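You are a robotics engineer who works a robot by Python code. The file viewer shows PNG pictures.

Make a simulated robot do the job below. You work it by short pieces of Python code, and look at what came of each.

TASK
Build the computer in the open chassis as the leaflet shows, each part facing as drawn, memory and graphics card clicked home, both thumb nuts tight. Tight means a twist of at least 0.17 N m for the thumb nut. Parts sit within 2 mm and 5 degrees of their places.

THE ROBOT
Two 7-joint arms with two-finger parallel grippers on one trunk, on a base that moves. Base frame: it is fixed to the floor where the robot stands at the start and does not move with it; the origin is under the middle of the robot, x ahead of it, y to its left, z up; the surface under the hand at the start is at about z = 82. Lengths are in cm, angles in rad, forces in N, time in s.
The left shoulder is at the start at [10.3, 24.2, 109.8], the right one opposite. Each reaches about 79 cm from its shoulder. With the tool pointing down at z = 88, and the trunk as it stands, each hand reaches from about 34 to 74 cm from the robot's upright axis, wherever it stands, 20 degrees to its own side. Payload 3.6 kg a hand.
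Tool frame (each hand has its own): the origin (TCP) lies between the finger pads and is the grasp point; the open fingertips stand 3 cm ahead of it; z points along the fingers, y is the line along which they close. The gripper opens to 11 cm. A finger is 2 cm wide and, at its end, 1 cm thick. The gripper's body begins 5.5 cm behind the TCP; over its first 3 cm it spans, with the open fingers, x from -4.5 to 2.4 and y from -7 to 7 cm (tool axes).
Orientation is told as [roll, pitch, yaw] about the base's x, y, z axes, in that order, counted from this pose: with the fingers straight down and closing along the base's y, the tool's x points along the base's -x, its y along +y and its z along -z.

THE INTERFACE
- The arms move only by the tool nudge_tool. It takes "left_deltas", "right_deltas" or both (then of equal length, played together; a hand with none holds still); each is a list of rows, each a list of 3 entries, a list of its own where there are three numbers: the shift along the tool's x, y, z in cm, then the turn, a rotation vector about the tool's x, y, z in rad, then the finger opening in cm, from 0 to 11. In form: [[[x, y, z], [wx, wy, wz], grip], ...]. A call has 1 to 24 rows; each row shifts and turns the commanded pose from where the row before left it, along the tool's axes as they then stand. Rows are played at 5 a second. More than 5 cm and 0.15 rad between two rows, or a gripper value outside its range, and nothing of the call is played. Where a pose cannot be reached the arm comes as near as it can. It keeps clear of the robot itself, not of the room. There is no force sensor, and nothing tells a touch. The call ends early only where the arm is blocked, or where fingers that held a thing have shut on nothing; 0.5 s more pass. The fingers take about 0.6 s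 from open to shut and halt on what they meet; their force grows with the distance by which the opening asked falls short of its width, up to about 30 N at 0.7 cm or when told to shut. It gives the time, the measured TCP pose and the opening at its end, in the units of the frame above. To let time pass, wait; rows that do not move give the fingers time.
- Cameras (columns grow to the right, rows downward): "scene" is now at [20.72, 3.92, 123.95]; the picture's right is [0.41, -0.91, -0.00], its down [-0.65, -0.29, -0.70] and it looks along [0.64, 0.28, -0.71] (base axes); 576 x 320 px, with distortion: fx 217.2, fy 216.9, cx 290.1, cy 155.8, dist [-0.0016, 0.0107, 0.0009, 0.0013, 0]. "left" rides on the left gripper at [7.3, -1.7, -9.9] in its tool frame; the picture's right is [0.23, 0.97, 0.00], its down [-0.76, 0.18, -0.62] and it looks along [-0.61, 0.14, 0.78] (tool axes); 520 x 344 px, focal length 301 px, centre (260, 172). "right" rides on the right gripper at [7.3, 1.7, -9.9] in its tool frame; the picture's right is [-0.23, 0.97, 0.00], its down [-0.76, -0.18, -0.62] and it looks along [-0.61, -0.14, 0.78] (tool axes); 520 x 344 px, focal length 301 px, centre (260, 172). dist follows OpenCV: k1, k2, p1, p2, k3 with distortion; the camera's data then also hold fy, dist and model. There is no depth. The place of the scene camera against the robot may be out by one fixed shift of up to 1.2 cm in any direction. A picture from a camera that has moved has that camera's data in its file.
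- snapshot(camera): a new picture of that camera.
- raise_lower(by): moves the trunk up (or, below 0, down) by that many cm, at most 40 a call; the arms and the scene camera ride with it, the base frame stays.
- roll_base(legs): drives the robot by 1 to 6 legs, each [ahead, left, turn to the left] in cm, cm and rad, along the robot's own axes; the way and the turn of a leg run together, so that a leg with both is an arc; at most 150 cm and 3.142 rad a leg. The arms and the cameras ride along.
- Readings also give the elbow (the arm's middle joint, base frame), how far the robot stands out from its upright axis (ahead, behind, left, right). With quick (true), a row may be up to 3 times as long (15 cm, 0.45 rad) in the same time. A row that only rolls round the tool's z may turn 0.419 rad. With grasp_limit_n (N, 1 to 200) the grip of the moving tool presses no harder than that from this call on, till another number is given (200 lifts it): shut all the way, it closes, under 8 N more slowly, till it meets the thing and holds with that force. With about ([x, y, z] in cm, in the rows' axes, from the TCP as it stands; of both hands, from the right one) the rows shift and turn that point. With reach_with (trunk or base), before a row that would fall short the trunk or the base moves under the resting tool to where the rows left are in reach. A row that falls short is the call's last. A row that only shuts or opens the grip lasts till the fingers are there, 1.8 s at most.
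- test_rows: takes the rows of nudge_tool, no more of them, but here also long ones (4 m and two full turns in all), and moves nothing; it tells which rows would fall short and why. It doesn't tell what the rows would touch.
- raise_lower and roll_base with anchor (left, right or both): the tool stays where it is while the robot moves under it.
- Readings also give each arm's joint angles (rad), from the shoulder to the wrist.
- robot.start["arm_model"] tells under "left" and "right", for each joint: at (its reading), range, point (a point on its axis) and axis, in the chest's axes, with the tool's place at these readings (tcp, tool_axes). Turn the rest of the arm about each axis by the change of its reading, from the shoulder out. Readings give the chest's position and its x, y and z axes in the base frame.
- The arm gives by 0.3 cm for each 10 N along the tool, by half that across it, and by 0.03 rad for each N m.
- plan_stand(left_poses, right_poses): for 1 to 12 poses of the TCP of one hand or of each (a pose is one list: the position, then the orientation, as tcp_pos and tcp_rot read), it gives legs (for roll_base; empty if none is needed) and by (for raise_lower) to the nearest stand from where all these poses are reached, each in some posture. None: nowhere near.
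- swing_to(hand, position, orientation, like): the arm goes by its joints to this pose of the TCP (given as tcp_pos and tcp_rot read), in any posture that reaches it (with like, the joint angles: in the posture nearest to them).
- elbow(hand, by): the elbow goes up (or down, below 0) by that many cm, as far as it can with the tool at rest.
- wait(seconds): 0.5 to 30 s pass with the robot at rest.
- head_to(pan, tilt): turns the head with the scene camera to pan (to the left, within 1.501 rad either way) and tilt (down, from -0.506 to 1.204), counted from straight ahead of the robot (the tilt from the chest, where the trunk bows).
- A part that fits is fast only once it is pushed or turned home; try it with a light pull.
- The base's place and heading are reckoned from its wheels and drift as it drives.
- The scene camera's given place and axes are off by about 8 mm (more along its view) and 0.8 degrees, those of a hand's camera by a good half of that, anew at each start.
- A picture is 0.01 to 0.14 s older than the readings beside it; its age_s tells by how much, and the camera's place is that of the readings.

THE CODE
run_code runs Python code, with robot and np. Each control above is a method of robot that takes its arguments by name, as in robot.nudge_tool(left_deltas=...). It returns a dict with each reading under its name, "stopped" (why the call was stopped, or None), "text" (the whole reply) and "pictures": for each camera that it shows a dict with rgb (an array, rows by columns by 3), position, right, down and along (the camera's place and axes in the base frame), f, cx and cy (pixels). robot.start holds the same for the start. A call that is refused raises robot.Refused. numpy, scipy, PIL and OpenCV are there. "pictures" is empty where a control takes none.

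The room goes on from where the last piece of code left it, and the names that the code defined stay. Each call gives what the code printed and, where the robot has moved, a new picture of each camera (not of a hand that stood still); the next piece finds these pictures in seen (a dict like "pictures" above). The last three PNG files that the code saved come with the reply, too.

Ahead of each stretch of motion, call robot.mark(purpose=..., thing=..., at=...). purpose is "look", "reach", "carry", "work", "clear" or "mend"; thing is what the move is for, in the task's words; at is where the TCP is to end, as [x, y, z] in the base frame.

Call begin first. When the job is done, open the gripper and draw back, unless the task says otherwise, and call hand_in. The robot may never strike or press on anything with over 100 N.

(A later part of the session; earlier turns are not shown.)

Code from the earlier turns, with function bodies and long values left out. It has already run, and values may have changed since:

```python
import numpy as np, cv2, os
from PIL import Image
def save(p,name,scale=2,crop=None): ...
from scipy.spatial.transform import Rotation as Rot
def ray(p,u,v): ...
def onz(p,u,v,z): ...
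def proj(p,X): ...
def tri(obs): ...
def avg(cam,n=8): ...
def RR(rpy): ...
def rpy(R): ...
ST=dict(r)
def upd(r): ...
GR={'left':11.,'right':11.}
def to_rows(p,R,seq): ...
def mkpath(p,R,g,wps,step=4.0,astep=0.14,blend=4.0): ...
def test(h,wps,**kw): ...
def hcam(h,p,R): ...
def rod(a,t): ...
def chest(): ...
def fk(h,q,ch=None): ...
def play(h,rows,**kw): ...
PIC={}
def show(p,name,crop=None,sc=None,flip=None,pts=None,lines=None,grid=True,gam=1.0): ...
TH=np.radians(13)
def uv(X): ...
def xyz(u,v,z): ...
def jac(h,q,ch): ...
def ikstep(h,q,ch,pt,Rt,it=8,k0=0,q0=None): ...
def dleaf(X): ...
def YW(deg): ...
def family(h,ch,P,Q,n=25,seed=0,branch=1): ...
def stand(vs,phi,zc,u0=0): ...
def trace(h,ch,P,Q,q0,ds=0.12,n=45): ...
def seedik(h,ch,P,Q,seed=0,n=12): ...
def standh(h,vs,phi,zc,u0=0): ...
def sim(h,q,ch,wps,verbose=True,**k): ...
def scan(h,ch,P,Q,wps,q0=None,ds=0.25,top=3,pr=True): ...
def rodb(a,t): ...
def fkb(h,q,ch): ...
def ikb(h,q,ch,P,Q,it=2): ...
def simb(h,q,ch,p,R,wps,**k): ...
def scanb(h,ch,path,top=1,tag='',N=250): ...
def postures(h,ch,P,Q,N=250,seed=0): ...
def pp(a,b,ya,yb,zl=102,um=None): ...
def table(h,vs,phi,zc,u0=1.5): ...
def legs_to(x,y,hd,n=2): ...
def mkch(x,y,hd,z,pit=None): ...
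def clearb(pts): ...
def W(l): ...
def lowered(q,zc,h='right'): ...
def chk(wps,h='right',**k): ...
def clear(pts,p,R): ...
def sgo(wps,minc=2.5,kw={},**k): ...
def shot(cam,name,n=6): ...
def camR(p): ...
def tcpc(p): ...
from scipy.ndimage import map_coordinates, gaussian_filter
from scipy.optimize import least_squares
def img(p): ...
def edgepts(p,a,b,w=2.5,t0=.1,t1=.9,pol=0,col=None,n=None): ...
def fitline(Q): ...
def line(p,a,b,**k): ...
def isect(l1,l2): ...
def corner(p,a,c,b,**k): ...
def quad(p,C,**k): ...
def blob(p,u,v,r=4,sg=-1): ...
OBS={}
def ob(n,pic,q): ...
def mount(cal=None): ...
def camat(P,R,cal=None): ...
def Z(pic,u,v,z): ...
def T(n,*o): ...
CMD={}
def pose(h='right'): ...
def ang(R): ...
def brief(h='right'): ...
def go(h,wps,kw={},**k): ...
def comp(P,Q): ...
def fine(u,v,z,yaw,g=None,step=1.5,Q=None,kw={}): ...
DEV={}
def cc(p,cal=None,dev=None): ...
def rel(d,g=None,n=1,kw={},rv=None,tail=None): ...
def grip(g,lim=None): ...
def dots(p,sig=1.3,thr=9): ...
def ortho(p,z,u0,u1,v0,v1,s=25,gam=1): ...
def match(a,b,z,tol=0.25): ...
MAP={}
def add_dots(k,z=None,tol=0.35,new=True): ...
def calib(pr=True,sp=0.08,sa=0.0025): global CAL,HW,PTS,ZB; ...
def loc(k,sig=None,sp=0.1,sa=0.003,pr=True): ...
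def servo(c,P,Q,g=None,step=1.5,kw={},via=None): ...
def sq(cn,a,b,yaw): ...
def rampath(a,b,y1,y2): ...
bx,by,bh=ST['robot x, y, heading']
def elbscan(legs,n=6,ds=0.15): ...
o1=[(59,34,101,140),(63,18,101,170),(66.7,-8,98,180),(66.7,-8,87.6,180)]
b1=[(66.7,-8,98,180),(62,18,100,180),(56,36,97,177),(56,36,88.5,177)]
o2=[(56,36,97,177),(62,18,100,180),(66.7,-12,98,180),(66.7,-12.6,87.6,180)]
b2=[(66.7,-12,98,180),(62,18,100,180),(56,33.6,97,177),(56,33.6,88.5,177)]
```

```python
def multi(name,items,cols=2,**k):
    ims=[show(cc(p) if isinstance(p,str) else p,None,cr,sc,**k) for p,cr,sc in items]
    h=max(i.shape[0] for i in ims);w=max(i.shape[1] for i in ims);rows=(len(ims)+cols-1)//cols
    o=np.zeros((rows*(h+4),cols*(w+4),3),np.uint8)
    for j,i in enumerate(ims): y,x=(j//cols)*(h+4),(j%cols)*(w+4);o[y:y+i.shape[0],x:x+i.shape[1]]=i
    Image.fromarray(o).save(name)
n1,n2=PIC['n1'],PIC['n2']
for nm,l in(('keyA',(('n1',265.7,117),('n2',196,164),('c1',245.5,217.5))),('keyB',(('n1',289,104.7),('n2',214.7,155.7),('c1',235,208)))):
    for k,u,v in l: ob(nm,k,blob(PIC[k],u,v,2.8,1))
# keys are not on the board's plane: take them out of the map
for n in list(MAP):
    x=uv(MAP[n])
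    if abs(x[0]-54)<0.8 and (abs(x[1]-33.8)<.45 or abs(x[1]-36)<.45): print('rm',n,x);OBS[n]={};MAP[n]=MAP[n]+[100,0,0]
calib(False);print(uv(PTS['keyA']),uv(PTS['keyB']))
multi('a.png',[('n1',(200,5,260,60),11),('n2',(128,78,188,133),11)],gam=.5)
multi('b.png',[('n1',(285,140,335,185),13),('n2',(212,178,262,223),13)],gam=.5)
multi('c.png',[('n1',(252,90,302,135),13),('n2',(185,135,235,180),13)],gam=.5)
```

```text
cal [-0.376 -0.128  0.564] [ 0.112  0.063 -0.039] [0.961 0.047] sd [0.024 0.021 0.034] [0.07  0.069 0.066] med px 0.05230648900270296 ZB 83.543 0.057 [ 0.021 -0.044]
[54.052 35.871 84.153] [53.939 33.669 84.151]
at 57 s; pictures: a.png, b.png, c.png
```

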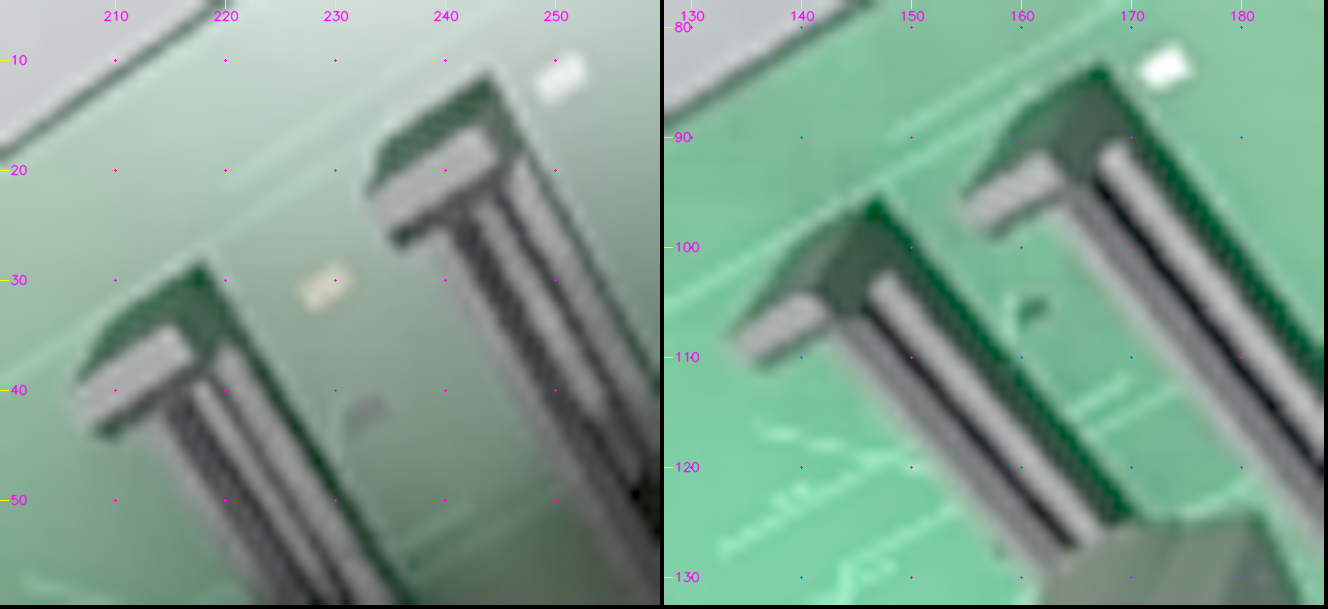

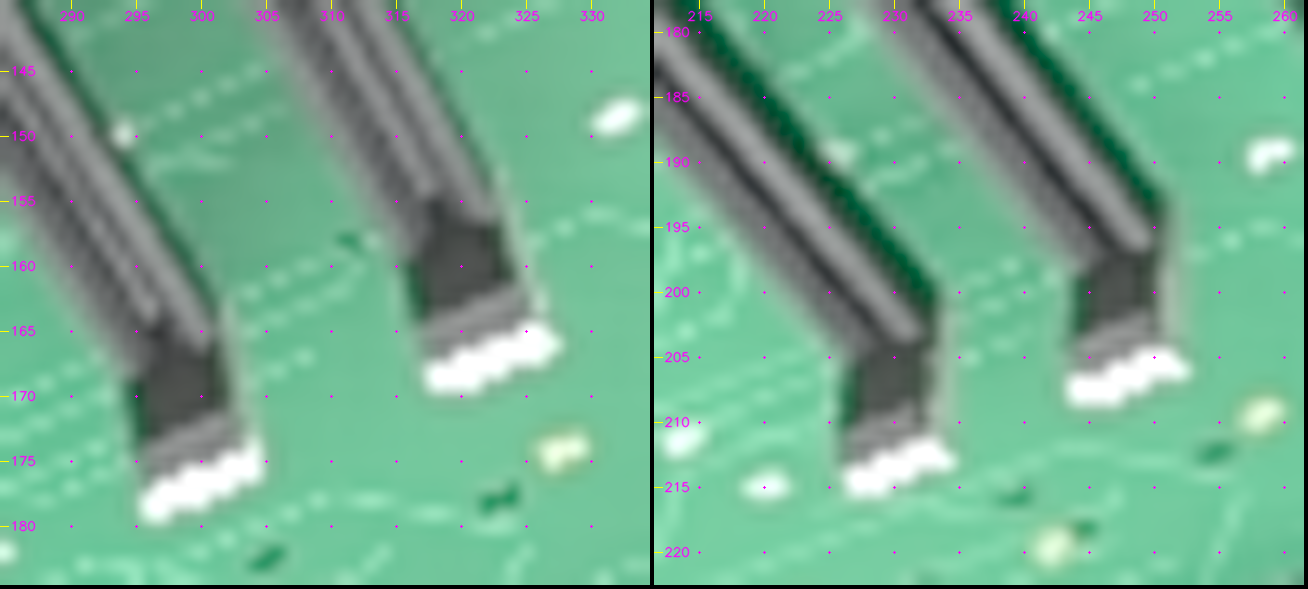

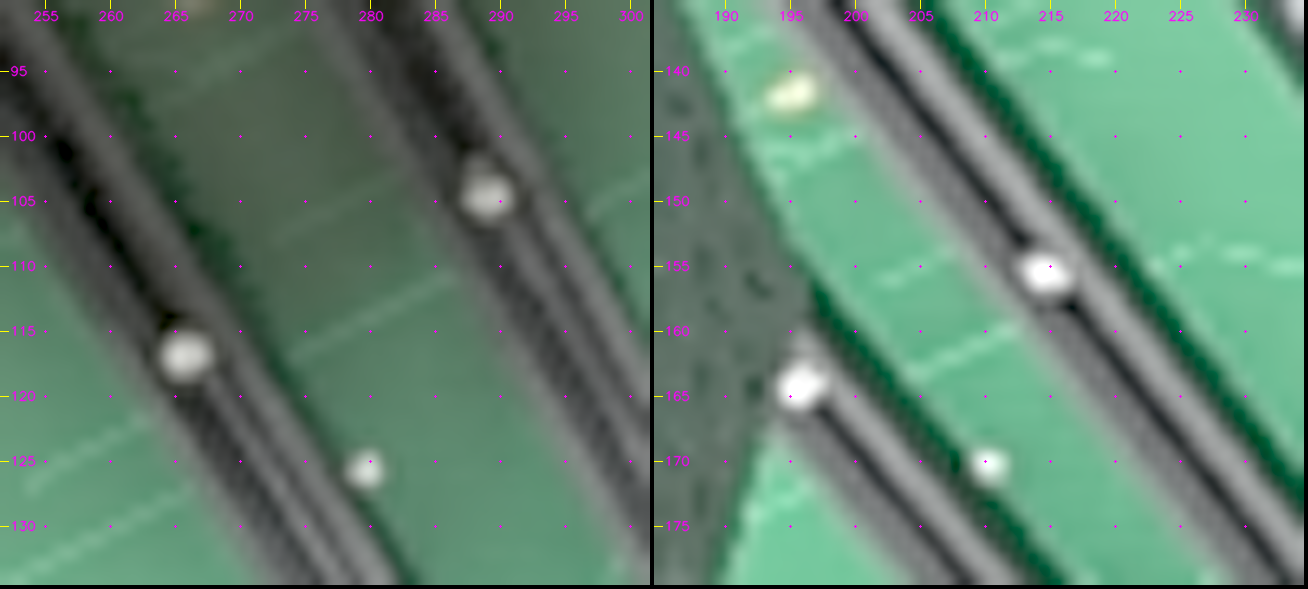

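```python
fa=T('farA',('n1',211.7,38.5),('n2',138,107.3));fb=T('farB',('n1',239,20.5),('n2',159,95))
na=T('nearA',('n1',300,176.7),('n2',230.3,213.7),('c1',274.6,194.4));nb=T('nearB',('n1',322.3,167.2),('n2',248,206.6),('c1',263.7,183.9))
for f,n in((fa,na),(fb,nb)): print((f+n)/2,np.linalg.norm(f-n),np.degrees(np.arctan2((f-n)[1],(f-n)[0])))
T('lip end B',('n1',246,18.7),('n2',169,90.3));T('groove end A',('n1',296.3,164.5),('n2',229,204))
C0=camat(np.zeros(3),np.eye(3))
def onx(p,u,v,x,ax=0):
    o,d=ray(p,u,v);return o+d*(x-o[ax])/d[ax]
for q in((360,89),(375,115),(393,118),(420,158),(450,200)): print('finger',onx(C0,*q,0.96)-[0,3.49,0])
sgo(W([(64.5,8,100,172),(66.6,-8,96,180,3.5)]));shot('right','r1')
show(PIC['r1'],'a.png',(0,0,520,260),3);
```

```text
farA [61.59  35.441 85.369] [[0.1, 0.1], [-0.1, -0.1]]
farB [61.502 33.237 85.425] [[0.0, 0.0], [-0.0, -0.0]]
nearA [47.655 36.171 85.375] [[0.3, 0.1], [-0.3, -0.0], [-0.0, -0.1]]
nearB [47.533 33.973 85.347] [[0.1, -0.0], [0.1, -0.1], [0.1, 0.1]]
[54.623 35.806 85.372] 13.954081043972966 -2.999365874622487
[54.517 33.605 85.386] 13.988700807715466 -3.0169741969036425
lip end B [61.125 32.991 84.063] [[0.2, 0.2], [-0.2, -0.2]]
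groove end A [48.191 36.104 84.295] [[0.7, 1.0], [-0.6, -0.9]]
finger [0.96  0.995 2.713]
finger [0.96  0.948 0.441]
finger [0.96  1.432 0.016]
finger [ 0.96   1.395 -2.337]
finger [ 0.96   1.401 -4.064]
rows 9 clear 7.6 lim 0.70 err 0.00 dq 0.13 q [ 1.251  1.658 -1.725  1.484 -1.819  1.222  0.294] elb [ 44.728 -20.38  129.362]
uv [66.255 -8.091 96.293] rpy [ -0.07   0.15 179.77] w 3.48 off [-0.345 -0.091  0.293] [ 0.06 -0.15 -0.23] q [ 1.18  1.67 -1.66  1.51 -1.82  1.21  0.31] t 59.2
at 59 s; pictures: scene, right, a.png
```

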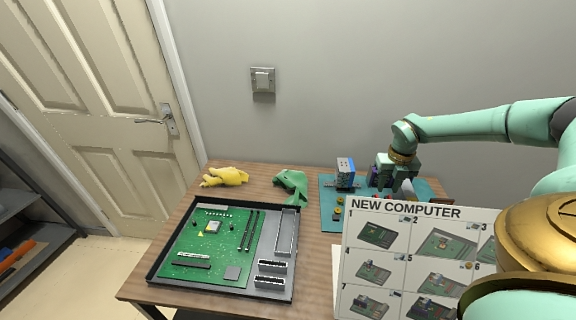

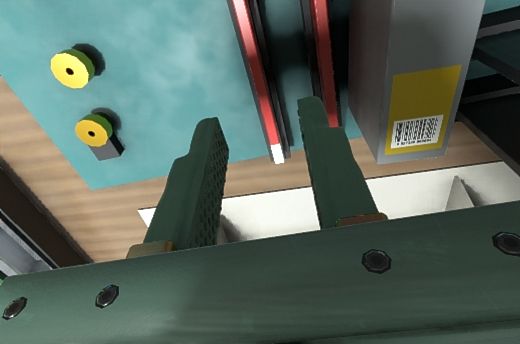

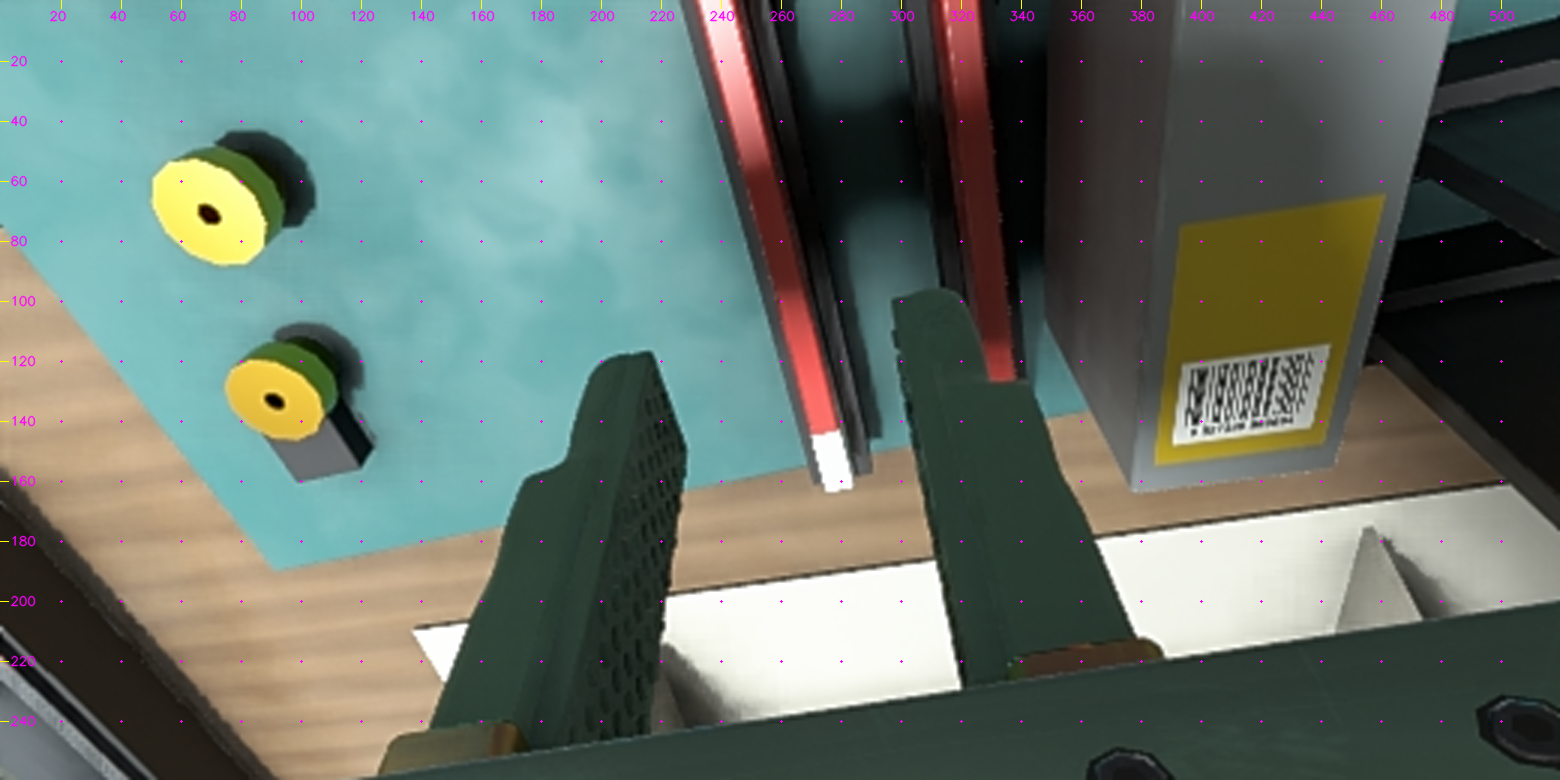

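```python
def line(p,a,b,**k):
    if 'col' in k:
        c=np.array(k.pop('col'),float);E=[edgepts(p,a,b,col=s*c,**k) for s in(1,-1)]
        a=np.array(a,float);b=np.array(b,float);d=(b-a)/np.linalg.norm(b-a);nn=np.array([-d[1],d[0]]);M=a+np.linspace(.15,.85,12)[:,None]*(b-a);im=img(p)@c
        f=lambda X:map_coordinates(im,[X[:,1],X[:,0]],order=1,mode='nearest').mean()
        Q=E[0] if f(M+1.8*nn)>f(M-1.8*nn) else E[1]
    else: Q=edgepts(p,a,b,**k)
    return fitline(Q) if len(Q)>2 else np.full(3,np.nan)
def locm(k,sp=0.08,sa=0.002):
    ns=[n for n in PTS if k in OBS[n]];X=np.array([PTS[n] for n in ns]);U=np.array([OBS[n][k] for n in ns])
    def res(d):
        r=(proj(cc(k,dev=d),X)-U).ravel();return np.r_[r/(1+(r/0.6)**2)**.25/0.35,d[:3]/sp,d[3:]/sa]
    s=least_squares(res,np.zeros(6),x_scale='jac');DEV[k]=s.x;c=cc(k)
    print(k,len(ns),'dev',uv(s.x[:3]),np.degrees(uv(s.x[3:])),'res',np.round(s.fun[:-6]*.35,1),'\n  true',uv(c['Pt']),ang(c['Qt']));return c
r1=PIC['r1']
ob('nutA','r1',blob(r1,91,133.3,6));ob('nutB','r1',blob(r1,69.3,70.7,6))
for i,q in enumerate(quad(r1,[(384.5,154.7),(393,75),(461,64.3),(441,147)],w=1.5,col=(.5,.5,-1))): ob(f'lab{i}','r1',q)
ob('mat','r1',corner(r1,(20,100),(91.5,190),(160,176.5),col=(-1,.5,.5)))
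ob('psu3','r1',corner(r1,(379,163.7),(444.5,155),(454,122)))
calib(False);c=locm('r1')
for n in('nutA','nutB','mat','psu0','lab0'):print(n,uv(PTS[n]))
def edge3(k,a,b,z,**kw):
    l=line(PIC[k],a,b,**kw);f=lambda q:np.array(q)-l[:2]*(l@[*q,1]);return np.array([Z(k,*f(a),z),Z(k,*f(b),z)])
e1=edge3('r1',(232,3),(270,143),85.85,col=(1,-.5,-.5));e2=edge3('r1',(246,3),(279,142),85.85,col=(1,-.5,-.5));print(e1,e2,(e1+e2)/2)
e1=edge3('r1',(313.5,3),(326,108),85.85,col=(1,-.5,-.5));e2=edge3('r1',(327,3),(337.5,124),85.85,col=(1,-.5,-.5));print(e1,e2,(e1+e2)/2)
T('r1 white',('m2',197,93.7),('m1',162,184.5),('r1',274.7,143.7));T('r1 near',('m2',177.7,93.2),('r1',279.5,163))
multi('a.png',[('r1',(255,125,305,175),12),('r1',(220,0,270,50),12)],gam=.5)
```

```text
cal [-0.359 -0.133  0.544] [ 0.076  0.041 -0.031] [0.962 0.054] sd [0.023 0.018 0.032] [0.064 0.067 0.055] med px 0.052317040179765684 ZB 83.559 0.056 [-0.011 -0.05 ]
r1 8 dev [ 0.11  -0.051  0.078] [-0.048 -0.064  0.005] res [ 0.2  0.  -0.1  0.1  0.1 -0.1 -0.1 -0.1  0.1  0.1 -0.1 -0.1  0.   0.
 -0.  -0. ] 
  true [66.382 -8.154 96.371] [ -0.018   0.212 179.775]
nutA [64.14   6.396 84.838]
nutB [69.006  5.024 84.838]
mat [57.015 12.074 82.463]
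psu0 [ 60.604 -14.212  90.626]
lab0 [ 61.317 -14.645  90.763]
[[70.57  -7.413 85.85 ]
 [60.587 -7.55  85.85 ]] [[70.383 -8.172 85.85 ]
 [60.516 -8.236 85.85 ]] [[70.477 -7.792 85.85 ]
 [60.552 -7.893 85.85 ]]
[[ 69.479 -12.029  85.85 ]
 [ 62.589 -12.108  85.85 ]] [[ 69.303 -12.758  85.85 ]
 [ 61.077 -12.835  85.85 ]] [[ 69.391 -12.393  85.85 ]
 [ 61.833 -12.471  85.85 ]]
r1 white [60.718 -7.901 86.264] [[0.2, 0.1], [-0.3, -0.0], [-0.3, -0.1]]
r1 near [58.728 -7.931 86.174] [[0.1, -0.1], [0.1, 0.1]]
at 59 s; pictures: a.png
```

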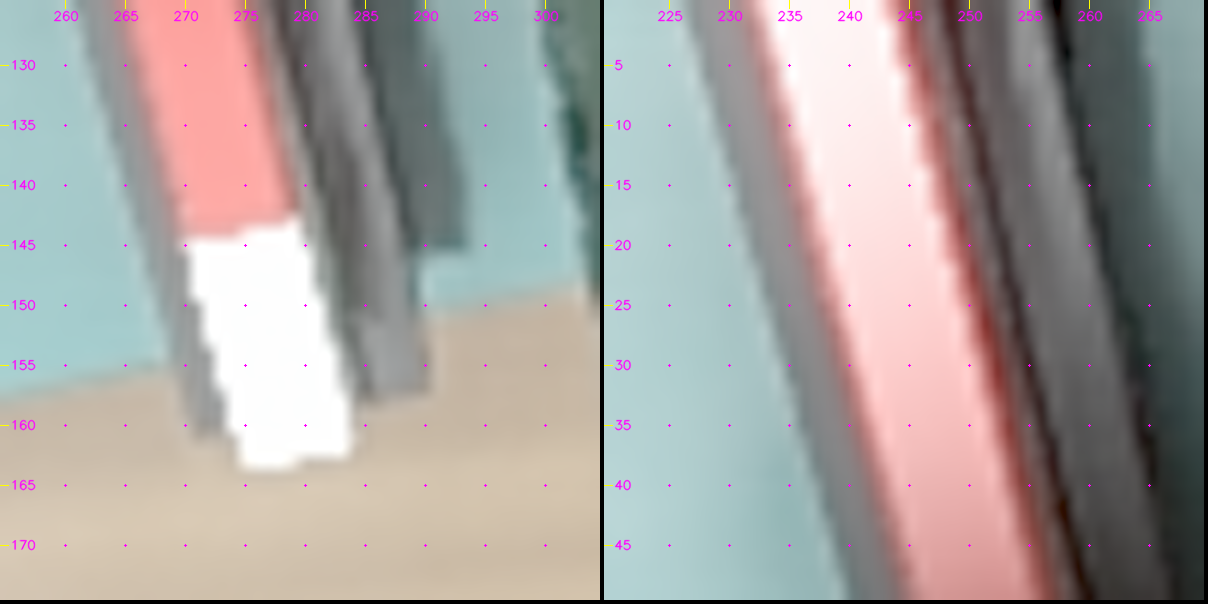

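```python
def servo(c,P,Q,g=None,step=1.5,kw={},via=None,ga=0.5,tail=None):
    """move so that the true pose (now c) becomes P,Q; only part (ga) of the angular offset is trusted"""
    p,C=CMD['right'];d=c['Pt']-p;Qc=Rot.from_rotvec(ga*Rot.from_matrix(C@c['Qt'].T).as_rotvec()).as_matrix()@Q if Q is not None else C
    wps=[(P-d,Qc,g)] if via is None else [(via-d,Qc,g,max(step,3)),(P-d,Qc,g)]
    seq=mkpath(p,C,GR['right'],wps,step=step,blend=0.3);CMD['right']=seq[-1][:2];rows=to_rows(p,C,seq)
    if tail is not None: rows.append([[0,0,0],[0,0,0],float(tail)])
    return play('right',rows,**kw)
Pg=xyz(66.75,-7.86,87.8);Qg=YW(180.6)
chk([(Pg,Qg,None)])
servo(c,Pg,Qg,2.0,via=Pg+[0,0,3],step=1.5);shot('right','r2')
show(cc('r2'),'a.png',(0,0,520,260),3,pts=list(PTS.values()),gam=.7);
```

```text
rows 3 clear 8.2 lim 0.77 err 0.00 dq 0.10 q [ 1.069  1.482 -1.792  1.292 -1.613  0.941  0.305] elb [ 47.306 -16.795 126.292]
uv [66.878 -7.778 87.534] rpy [  -0.14   -0.39 -179.5 ] w 1.98 off [-0.09  -0.072  0.105] [ 0.14  0.29 -0.21] q [ 1.03  1.47 -1.76  1.27 -1.6   0.94  0.3 ] t 60.4
at 60 s; pictures: scene, right, a.png
```

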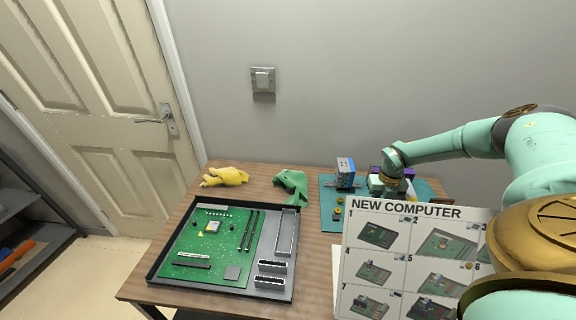

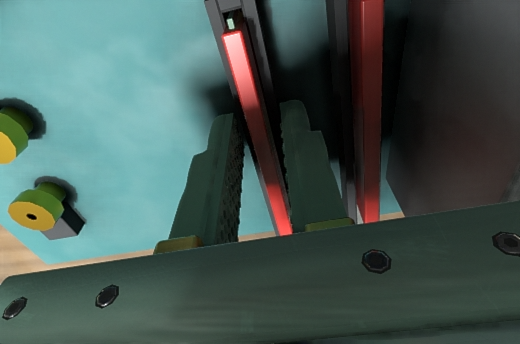

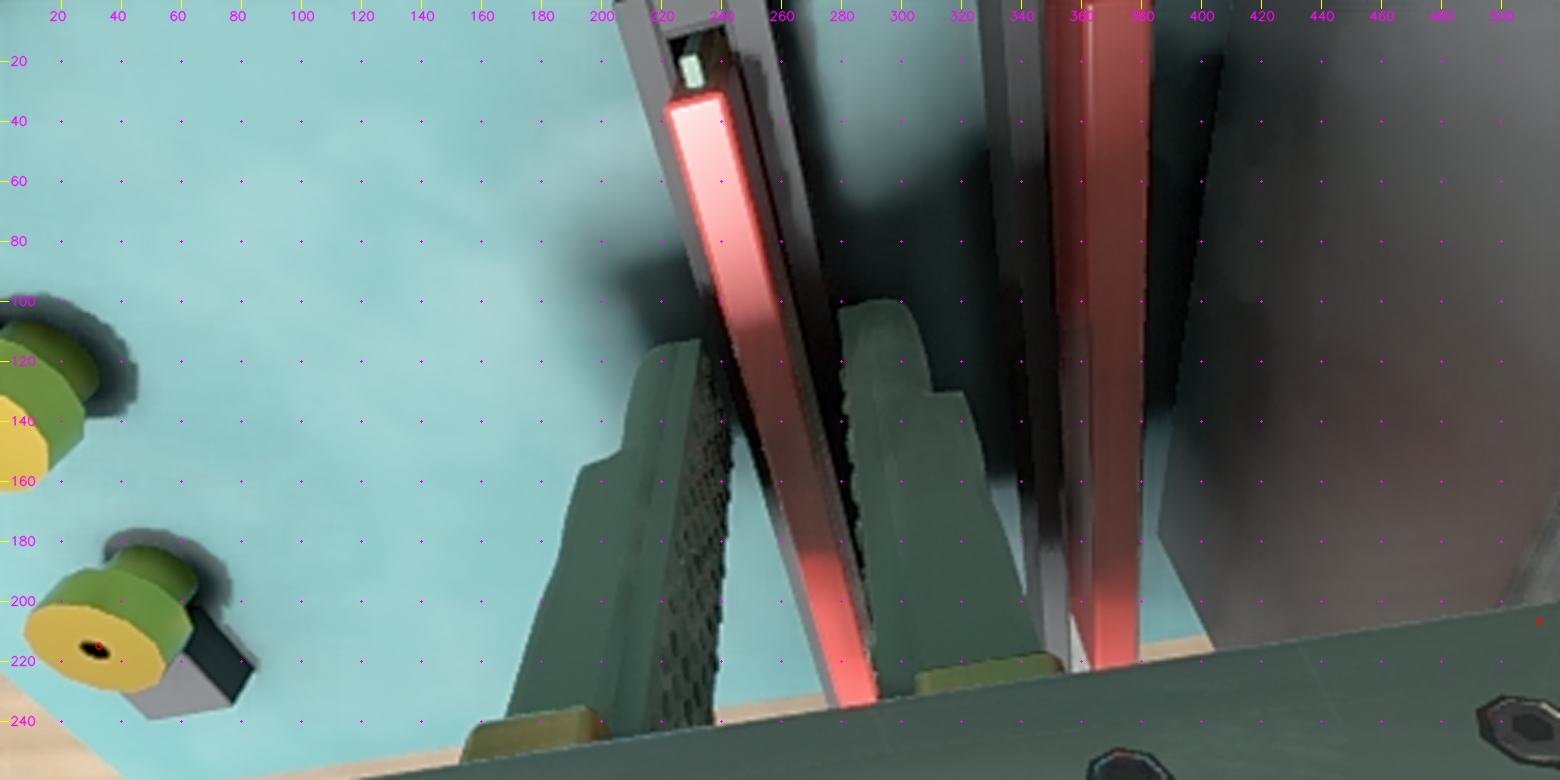

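```python
r2p=PIC['r2'];ob('nutA','r2',blob(r2p,31.3,216,8));c=locm('r2')
def tool_edge(k,a,b,z,**kw):
    C0=camat(np.zeros(3),np.eye(3));l=line(PIC[k],a,b,**kw);f=lambda q:np.array(q)-l[:2]*(l@[*q,1]);return np.array([onz(C0,*f(a),z),onz(C0,*f(b),z)])
zt=c['Pt'][2]-86.12
e1=tool_edge('r2',(221,36),(278,232),zt,col=(1,-.5,-.5));e2=tool_edge('r2',(241,32),(292,231),zt,col=(1,-.5,-.5));print(e1,e2,(e1+e2)/2)
m=(e1+e2)/2;y0=np.interp(0,m[::-1,0],m[::-1,1]);dyaw=np.degrees(np.arctan2(m[0,1]-m[1,1],m[0,0]-m[1,0]));print(y0,dyaw)
assert abs(y0)<0.3
rel((0,-y0,0.1),tail=0,kw=dict(grasp_limit_n=200));shot('right','r3')
multi('a.png',[('r2',(200,0,270,60),9),('r3',(200,0,270,60),9)],gam=.5)
```

```text
r2 1 dev [ 0.018 -0.034 -0.06 ] [-0.052 -0.018 -0.006] res [ 0.  -0.1] 
  true [66.901 -7.826 87.474] [  -0.085   -0.375 -179.503]
[[ 4.58  -0.339  1.354]
 [-5.631 -0.302  1.354]] [[ 4.55   0.389  1.354]
 [-5.735  0.358  1.354]] [[ 4.565  0.025  1.354]
 [-5.683  0.028  1.354]]
0.02641369069105563 -0.017558725465038297
uv [66.782 -7.859 87.713] rpy [   0.01   -0.34 -179.51] w 1.75 off [-0.185 -0.126  0.184] [-0.    0.23 -0.23] q [ 1.04  1.47 -1.76  1.28 -1.61  0.94  0.3 ] t 61.1
at 61 s; pictures: scene, a.png
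```

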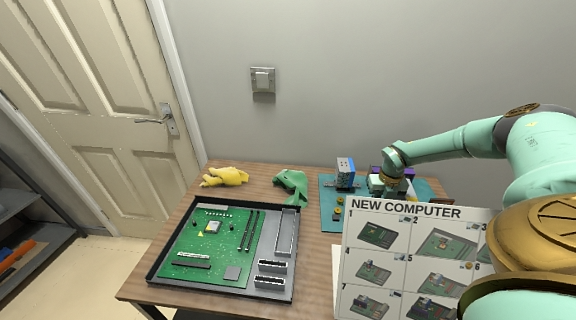

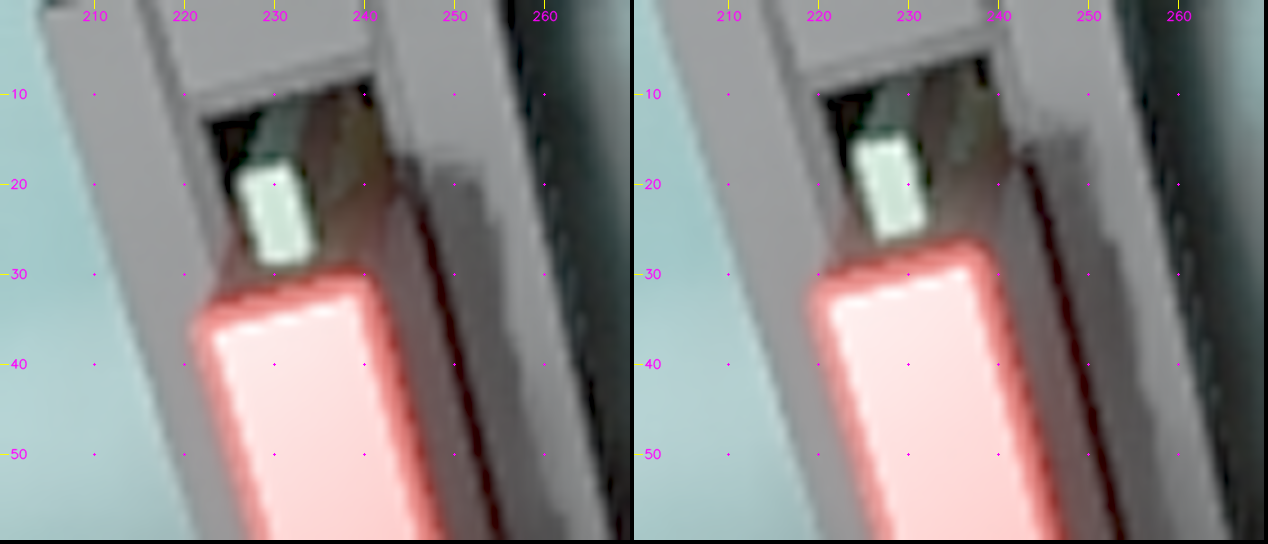

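```python
upd(robot.wait(seconds=0.6));brief();shot('right','r3')
show(PIC['r3'],'a.png',(150,0,370,245),gam=.6);
```

```text
uv [66.782 -7.859 87.713] rpy [   0.01   -0.34 -179.51] w 1.76 off [-0.185 -0.126  0.184] [-0.    0.23 -0.23] q [ 1.04  1.47 -1.76  1.28 -1.61  0.94  0.3 ] t 61.7
at 62 s; pictures: scene, a.png
```

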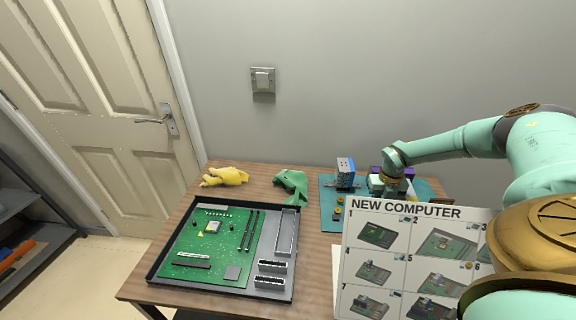

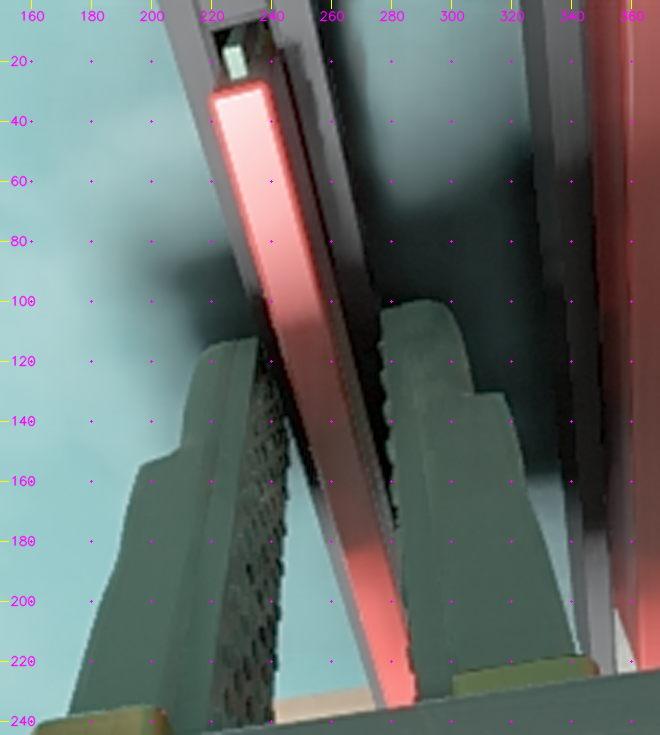

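```python
T('holder nr',('r1',290.3,157.3),('m2',175.3,94.3));T('holder nl',('r1',271,161),('m2',173,78.3));T('holder fl',('m2',310.3,81),('m1',231.2,210.7),('r2',203.7,0.7))
T('ram far',('m2',303.7,95.7),('m1',223.3,218.5),('r2',230.7,31.5))
robot.mark(purpose="mend",thing="memory stick",at=xyz(66.8,-7.86,88.1).tolist())
p,R=CMD['right'];CMD['right']=(p+[0,0,0.4],R)
play('right',[[[0,0,0],[0,0,0],2.3]]+to_rows(p,R,[(p+[0,0,0.4],R,2.3)])+[[[0,0,0],[0,0,0],0.0]]);shot('right','r4')
show(PIC['r4'],'a.png',(150,0,370,245),gam=.6);
```

```text
holder nr [57.999 -8.789 84.624] [[-0.2, -0.2], [-0.1, 0.1]]
holder nl [57.971 -7.069 84.56 ] [[-0.4, -0.4], [-0.3, 0.3]]
holder fl [72.372 -6.92  84.521] [[0.3, 0.4], [-0.0, -0.2], [-0.3, 0.7]]
ram far [71.579 -7.804 86.139] [[0.1, -0.1], [-0.3, 0.0], [-1.0, -0.9]]
uv [66.851 -7.725 87.943] rpy [  -0.04   -0.4  -179.43] w 0.59 off [-0.117  0.007  0.014] [ 0.04  0.3  -0.15] q [ 1.04  1.48 -1.76  1.29 -1.62  0.96  0.3 ] t 62.9
at 63 s; pictures: scene, right, a.png
```

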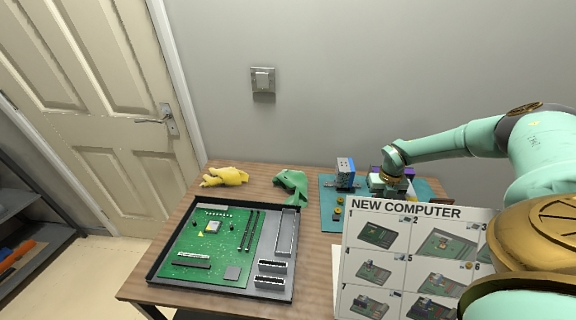

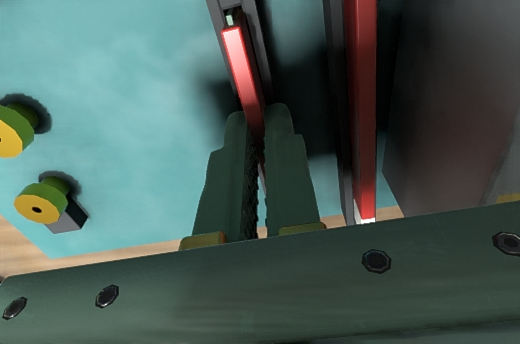

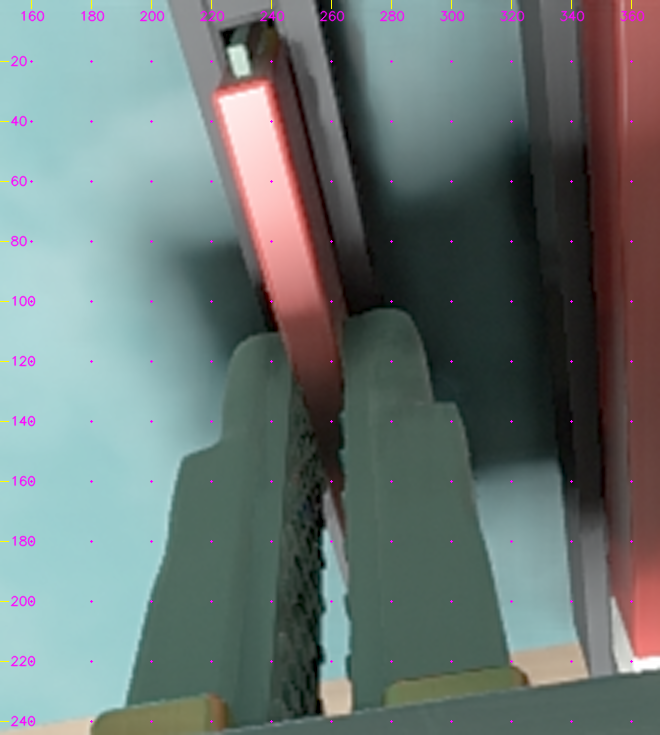

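```python
r4=PIC['r4'];ob('nutA','r4',blob(r4,37,210,8));c4=locm('r4')
robot.mark(purpose="carry",thing="memory stick",at=xyz(56.3,35.7,89.2).tolist())
p,R=CMD['right']
sgo([(p+[0,0,3],None,None,1.5),(p+[0,0,11],None,None),(xyz(62,18,100),YW(179),None),(xyz(56.4,35.75,96),YW(177.1),None),(xyz(56.4,35.75,92.7),None,None,2)],blend=3)
shot('right','r5');c=loc('r5')
show(c,'a.png',(130,0,400,245),gam=.6)
multi('b.png',[('r4',(200,0,270,60),9),('r5',(200,0,270,60),9)],gam=.5)
```

```text
r4 1 dev [-0.003 -0.003 -0.001] [-0.003  0.002  0.002] res [0. 0.] 
  true [66.848 -7.729 87.941] [  -0.038   -0.406 -179.433]
rows 17 clear 6.0 lim 0.59 err 0.00 dq 0.14 q [ 1.25   0.622 -1.512  1.216 -2.269  1.558  1.04 ] elb [ 50.207   8.67  119.845]
uv [56.404 35.736 92.675] rpy [  0.13   0.01 177.13] w 0.59 off [ 0.004 -0.014 -0.025] [-0.13 -0.    0.03] q [ 1.3   0.62 -1.59  1.22 -2.2   1.51  1.07] t 66.8 
r5 matched 24 of 24
  dev [-0.033  0.013  0.102] [ 0.028 -0.069  0.003] rms px 0.21
  true [56.389 35.757 92.778] [  0.094   0.075 177.135]
at 67 s; pictures: scene, right, a.png, b.png
```

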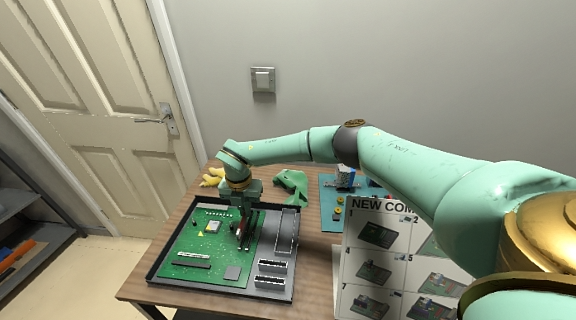

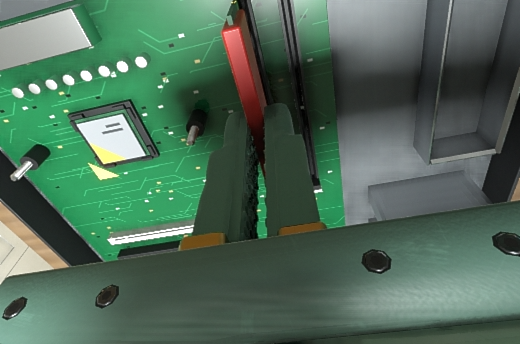

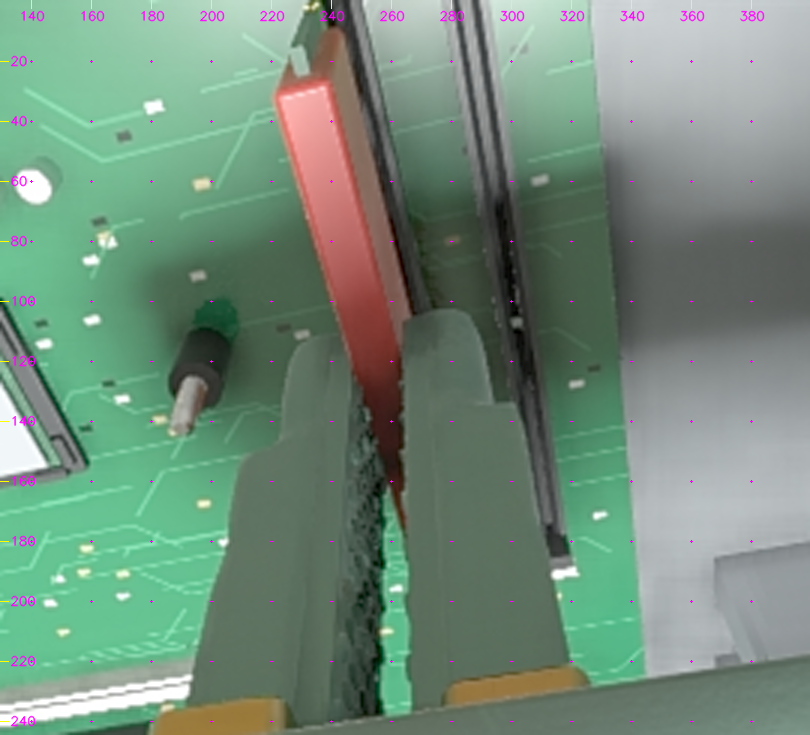

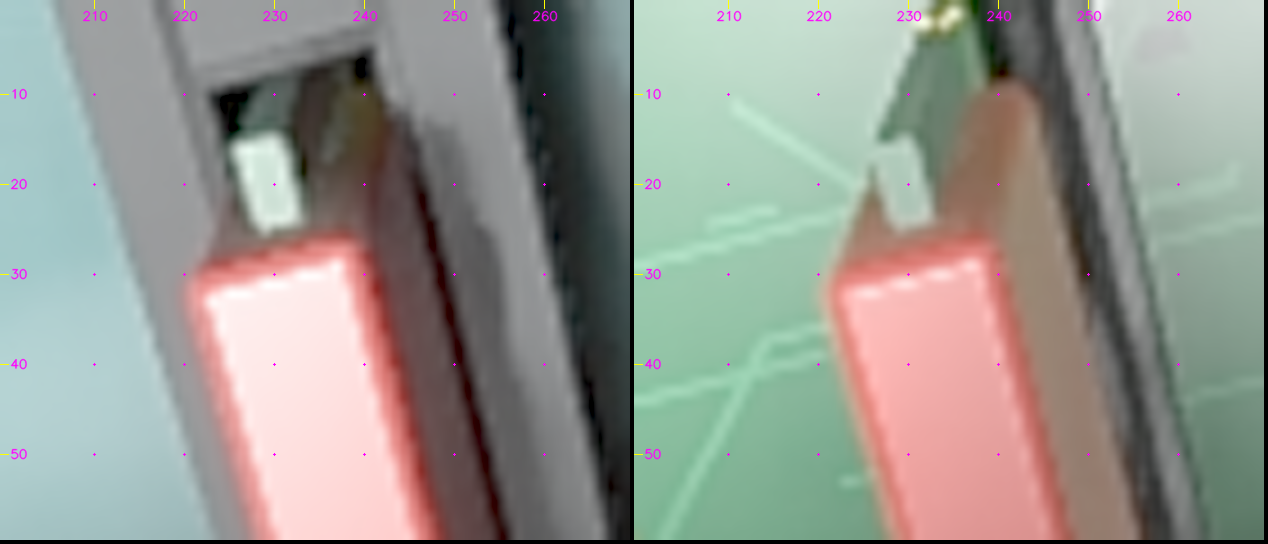

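```python
C0=camat(np.zeros(3),np.eye(3))
sp=onz(C0,230.5,27.2,1.83);j=onx(C0,230.8,24.5,sp[0]);pe=onz(C0,228,14.6,j[2]);print(sp,j,pe,'spreader bottom',onx(C0,241,8,sp[0]),'gold',onx(C0,233,3,pe[0]))
RH=np.array([pe[0]-6.665,0,5.4])
SA=xyz(54.62,35.81,83.7);SB=xyz(54.51,33.61,83.7)
calib(False);print(uv(PTS['keyA']),uv(PTS['keyB']))
dK=PTS['keyA']-xyz(54.052,35.871,84.153);SA=SA+dK;SB=SB+dK
c=cc('r5');Qr=rod([0,0,1],TH-np.radians(2.95))@RR([0,np.radians(-0.35),np.pi]);print(ang(Qr))
Pr=SA-Qr@RH;print(uv(Pr))
def ramerr(c,S,RH):
    Rb=rod([0,0,1],TH-np.radians(2.95))
    for s in(1,-1): print('   end',s,Rb.T@(c['Pt']+c['Qt']@(RH+[6.665*s,0,0])-S)-[6.665*s,0,0])
servo(c,Pr+[0,0,1.95],Qr,step=1.0);shot('right','r6');c=loc('r6');ramerr(c,SA,RH)
show(c,'a.png',(190,0,330,110),gam=.5);
```

```text
[4.674 0.002 1.83 ] [ 4.674 -0.02   2.238] [ 5.001 -0.025  2.238] spreader bottom [4.674 0.218 4.889] gold [ 5.001 -0.001  4.388]
cal [-0.361 -0.135  0.54 ] [ 0.069  0.056 -0.041] [0.963 0.054] sd [0.021 0.017 0.03 ] [0.059 0.061 0.053] med px 0.053570779405610836 ZB 83.547 0.053 [-0.024 -0.049]
[54.045 35.858 84.156] [53.931 33.654 84.154]
[  0.    -0.35 177.05]
[56.308 35.709 89.093]
uv [56.391 35.796 91.085] rpy [  0.23  -0.48 176.54] w 0.59 off [0.079 0.092 0.112] [-0.27  0.12 -0.49] q [ 1.26  0.6  -1.59  1.16 -2.19  1.48  1.06] t 67.6 
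r6 matched 22 of 23
  dev [ 0.03  -0.059  0.046] [0.048 0.04  0.05 ] rms px 0.17
  true [56.411 35.749 91.132] [  0.183  -0.525 176.591]
   end 1 [ 0.084 -0.012  1.983]
   end -1 [0.085 0.095 2.105]
at 68 s; pictures: scene, right, a.png
```

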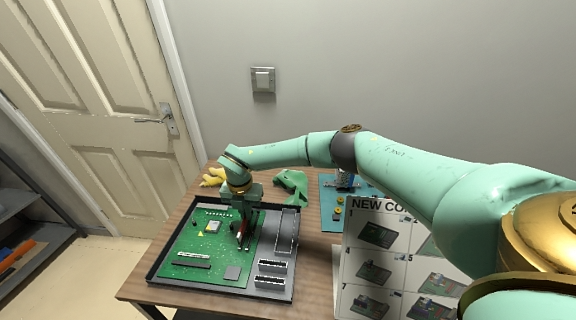

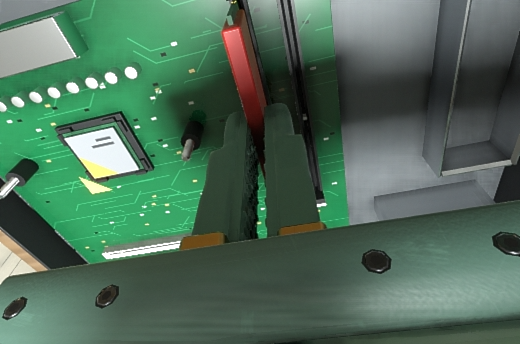

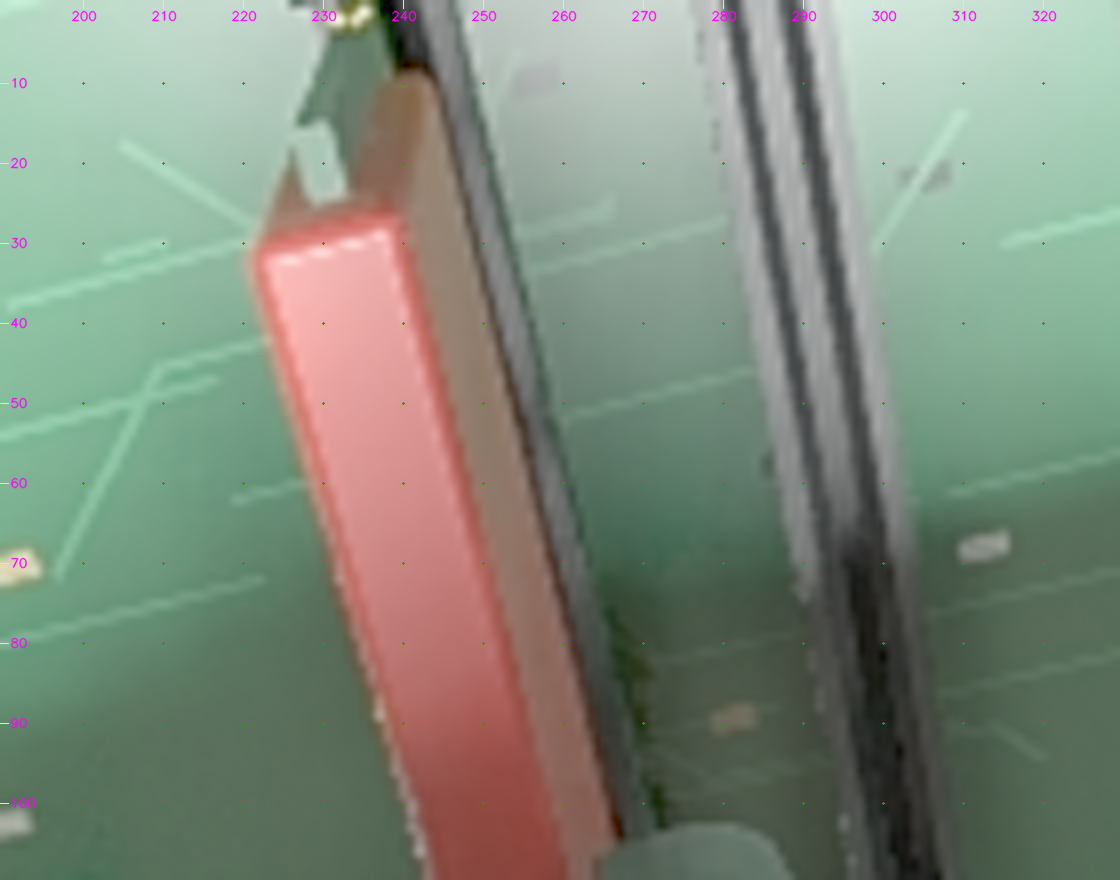

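```python
def servo(c,P,Q,g=None,step=1.5,kw={},via=None,ga=0.5,tail=None,vstep=3):
    """move so that the true pose (now c) becomes P,Q; only part (ga) of the angular offset is trusted"""
    p,C=CMD['right'];d=c['Pt']-p;Qc=Rot.from_rotvec(ga*Rot.from_matrix(C@c['Qt'].T).as_rotvec()).as_matrix()@Q if Q is not None else C
    if via is None: seq=mkpath(p,C,GR['right'],[(P-d,Qc,g)],step=step)
    else:
        seq=mkpath(p,C,GR['right'],[(via-d,Qc,g)],step=vstep);seq+=mkpath(*seq[-1],[(P-d,Qc,g)],step=step)
    CMD['right']=seq[-1][:2];rows=to_rows(p,C,seq)
    if tail is not None: rows.append([[0,0,0],[0,0,0],float(tail)])
    return play('right',rows,**kw)
servo(c,Pr+[0,0,0.95],Qr,step=0.5,via=Pr+[0,0,1.85],ga=.7);shot('right','r7');c=loc('r7');ramerr(c,SA,RH)
show(c,'a.png',(190,0,330,110),gam=.5);
```

```text
uv [56.248 35.699 90.069] rpy [  0.04  -0.24 177.05] w 0.59 off [0.039 0.034 0.185] [-0.2   0.   -0.31] q [ 1.24  0.59 -1.59  1.15 -2.2   1.46  1.06] t 68.6 
r7 matched 18 of 18
  dev [ 0.071 -0.082 -0.004] [ 0.011 -0.03   0.021] rms px 0.22
  true [56.328 35.62  90.066] [  0.027  -0.208 177.068]
   end 1 [ 0.038 -0.09   0.945]
   end -1 [ 0.038 -0.094  0.993]
at 69 s; pictures: scene, right, a.png
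```

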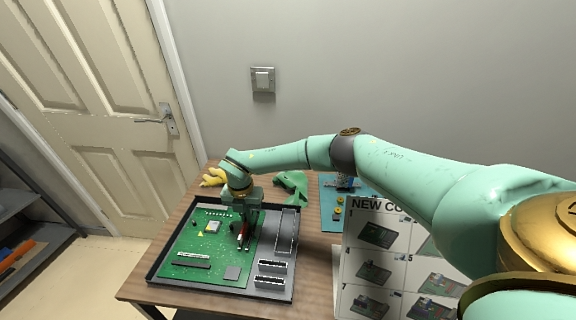

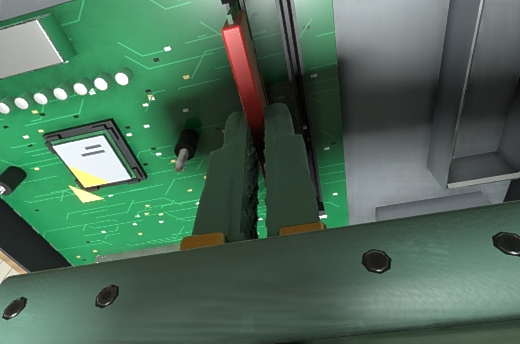

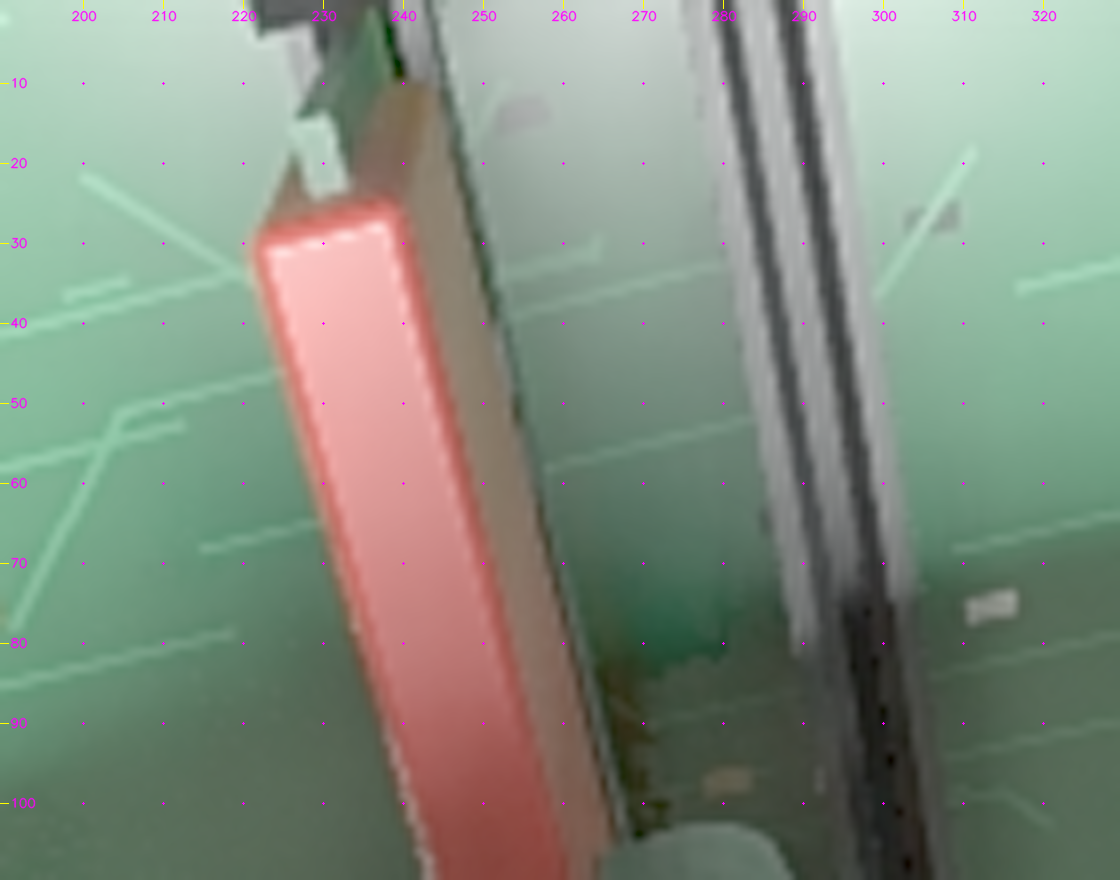

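```python
s7=shot('scene','s7',10)
Rb=rod([0,0,1],TH-np.radians(2.95))
for k in('r5','r6','r7'):
    p=PIC[k]
    lt=line(p,(223,28.5),(239,25),col=(1,-.3,-.3),w=2);ll=line(p,(221.5,35),(243,108),col=(1,-1,0));lr=line(p,(241.5,30),(262,118),col=(1,-1,0))
    lb_=line(p,(246,15),(264,95),col=(1,0,-1))
    f=lambda l,v:-(l[1]*v+l[2])/l[0]
    print(k,isect(lt,ll),isect(lt,lr),[round(f(l,v),2) for l in(ll,lr,lb_) for v in(35,100)])
for z in(85.05,85.37,84.3):print('tower edge',z,Rb.T@(onz(cc('r7'),224,3.8,z)-SA))
multi('a.png',[('r6',(210,0,260,45),13),('r7',(210,0,260,45),13)],gam=.5)
show(s7,'b.png',(220,200,280,262),gam=.6);
```

```text
r5 [219.7    29.941] [239.44   25.213] [np.float64(221.18), np.float64(240.17), np.float64(241.9), np.float64(258.22), np.float64(249.78), np.float64(265.68)]
r6 [219.542  30.132] [239.486  25.18 ] [np.float64(221.0), np.float64(240.42), np.float64(241.95), np.float64(258.22), np.float64(249.9), np.float64(265.46)]
r7 [219.647  28.748] [239.52  24.07] [np.float64(221.47), np.float64(240.39), np.float64(242.24), np.float64(258.4), np.float64(249.94), np.float64(265.33)]
tower edge 85.05 [6.676 0.36  1.347]
tower edge 85.37 [6.721 0.316 1.667]
tower edge 84.3 [6.571 0.465 0.597]
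at 69 s; pictures: a.png, b.png
```

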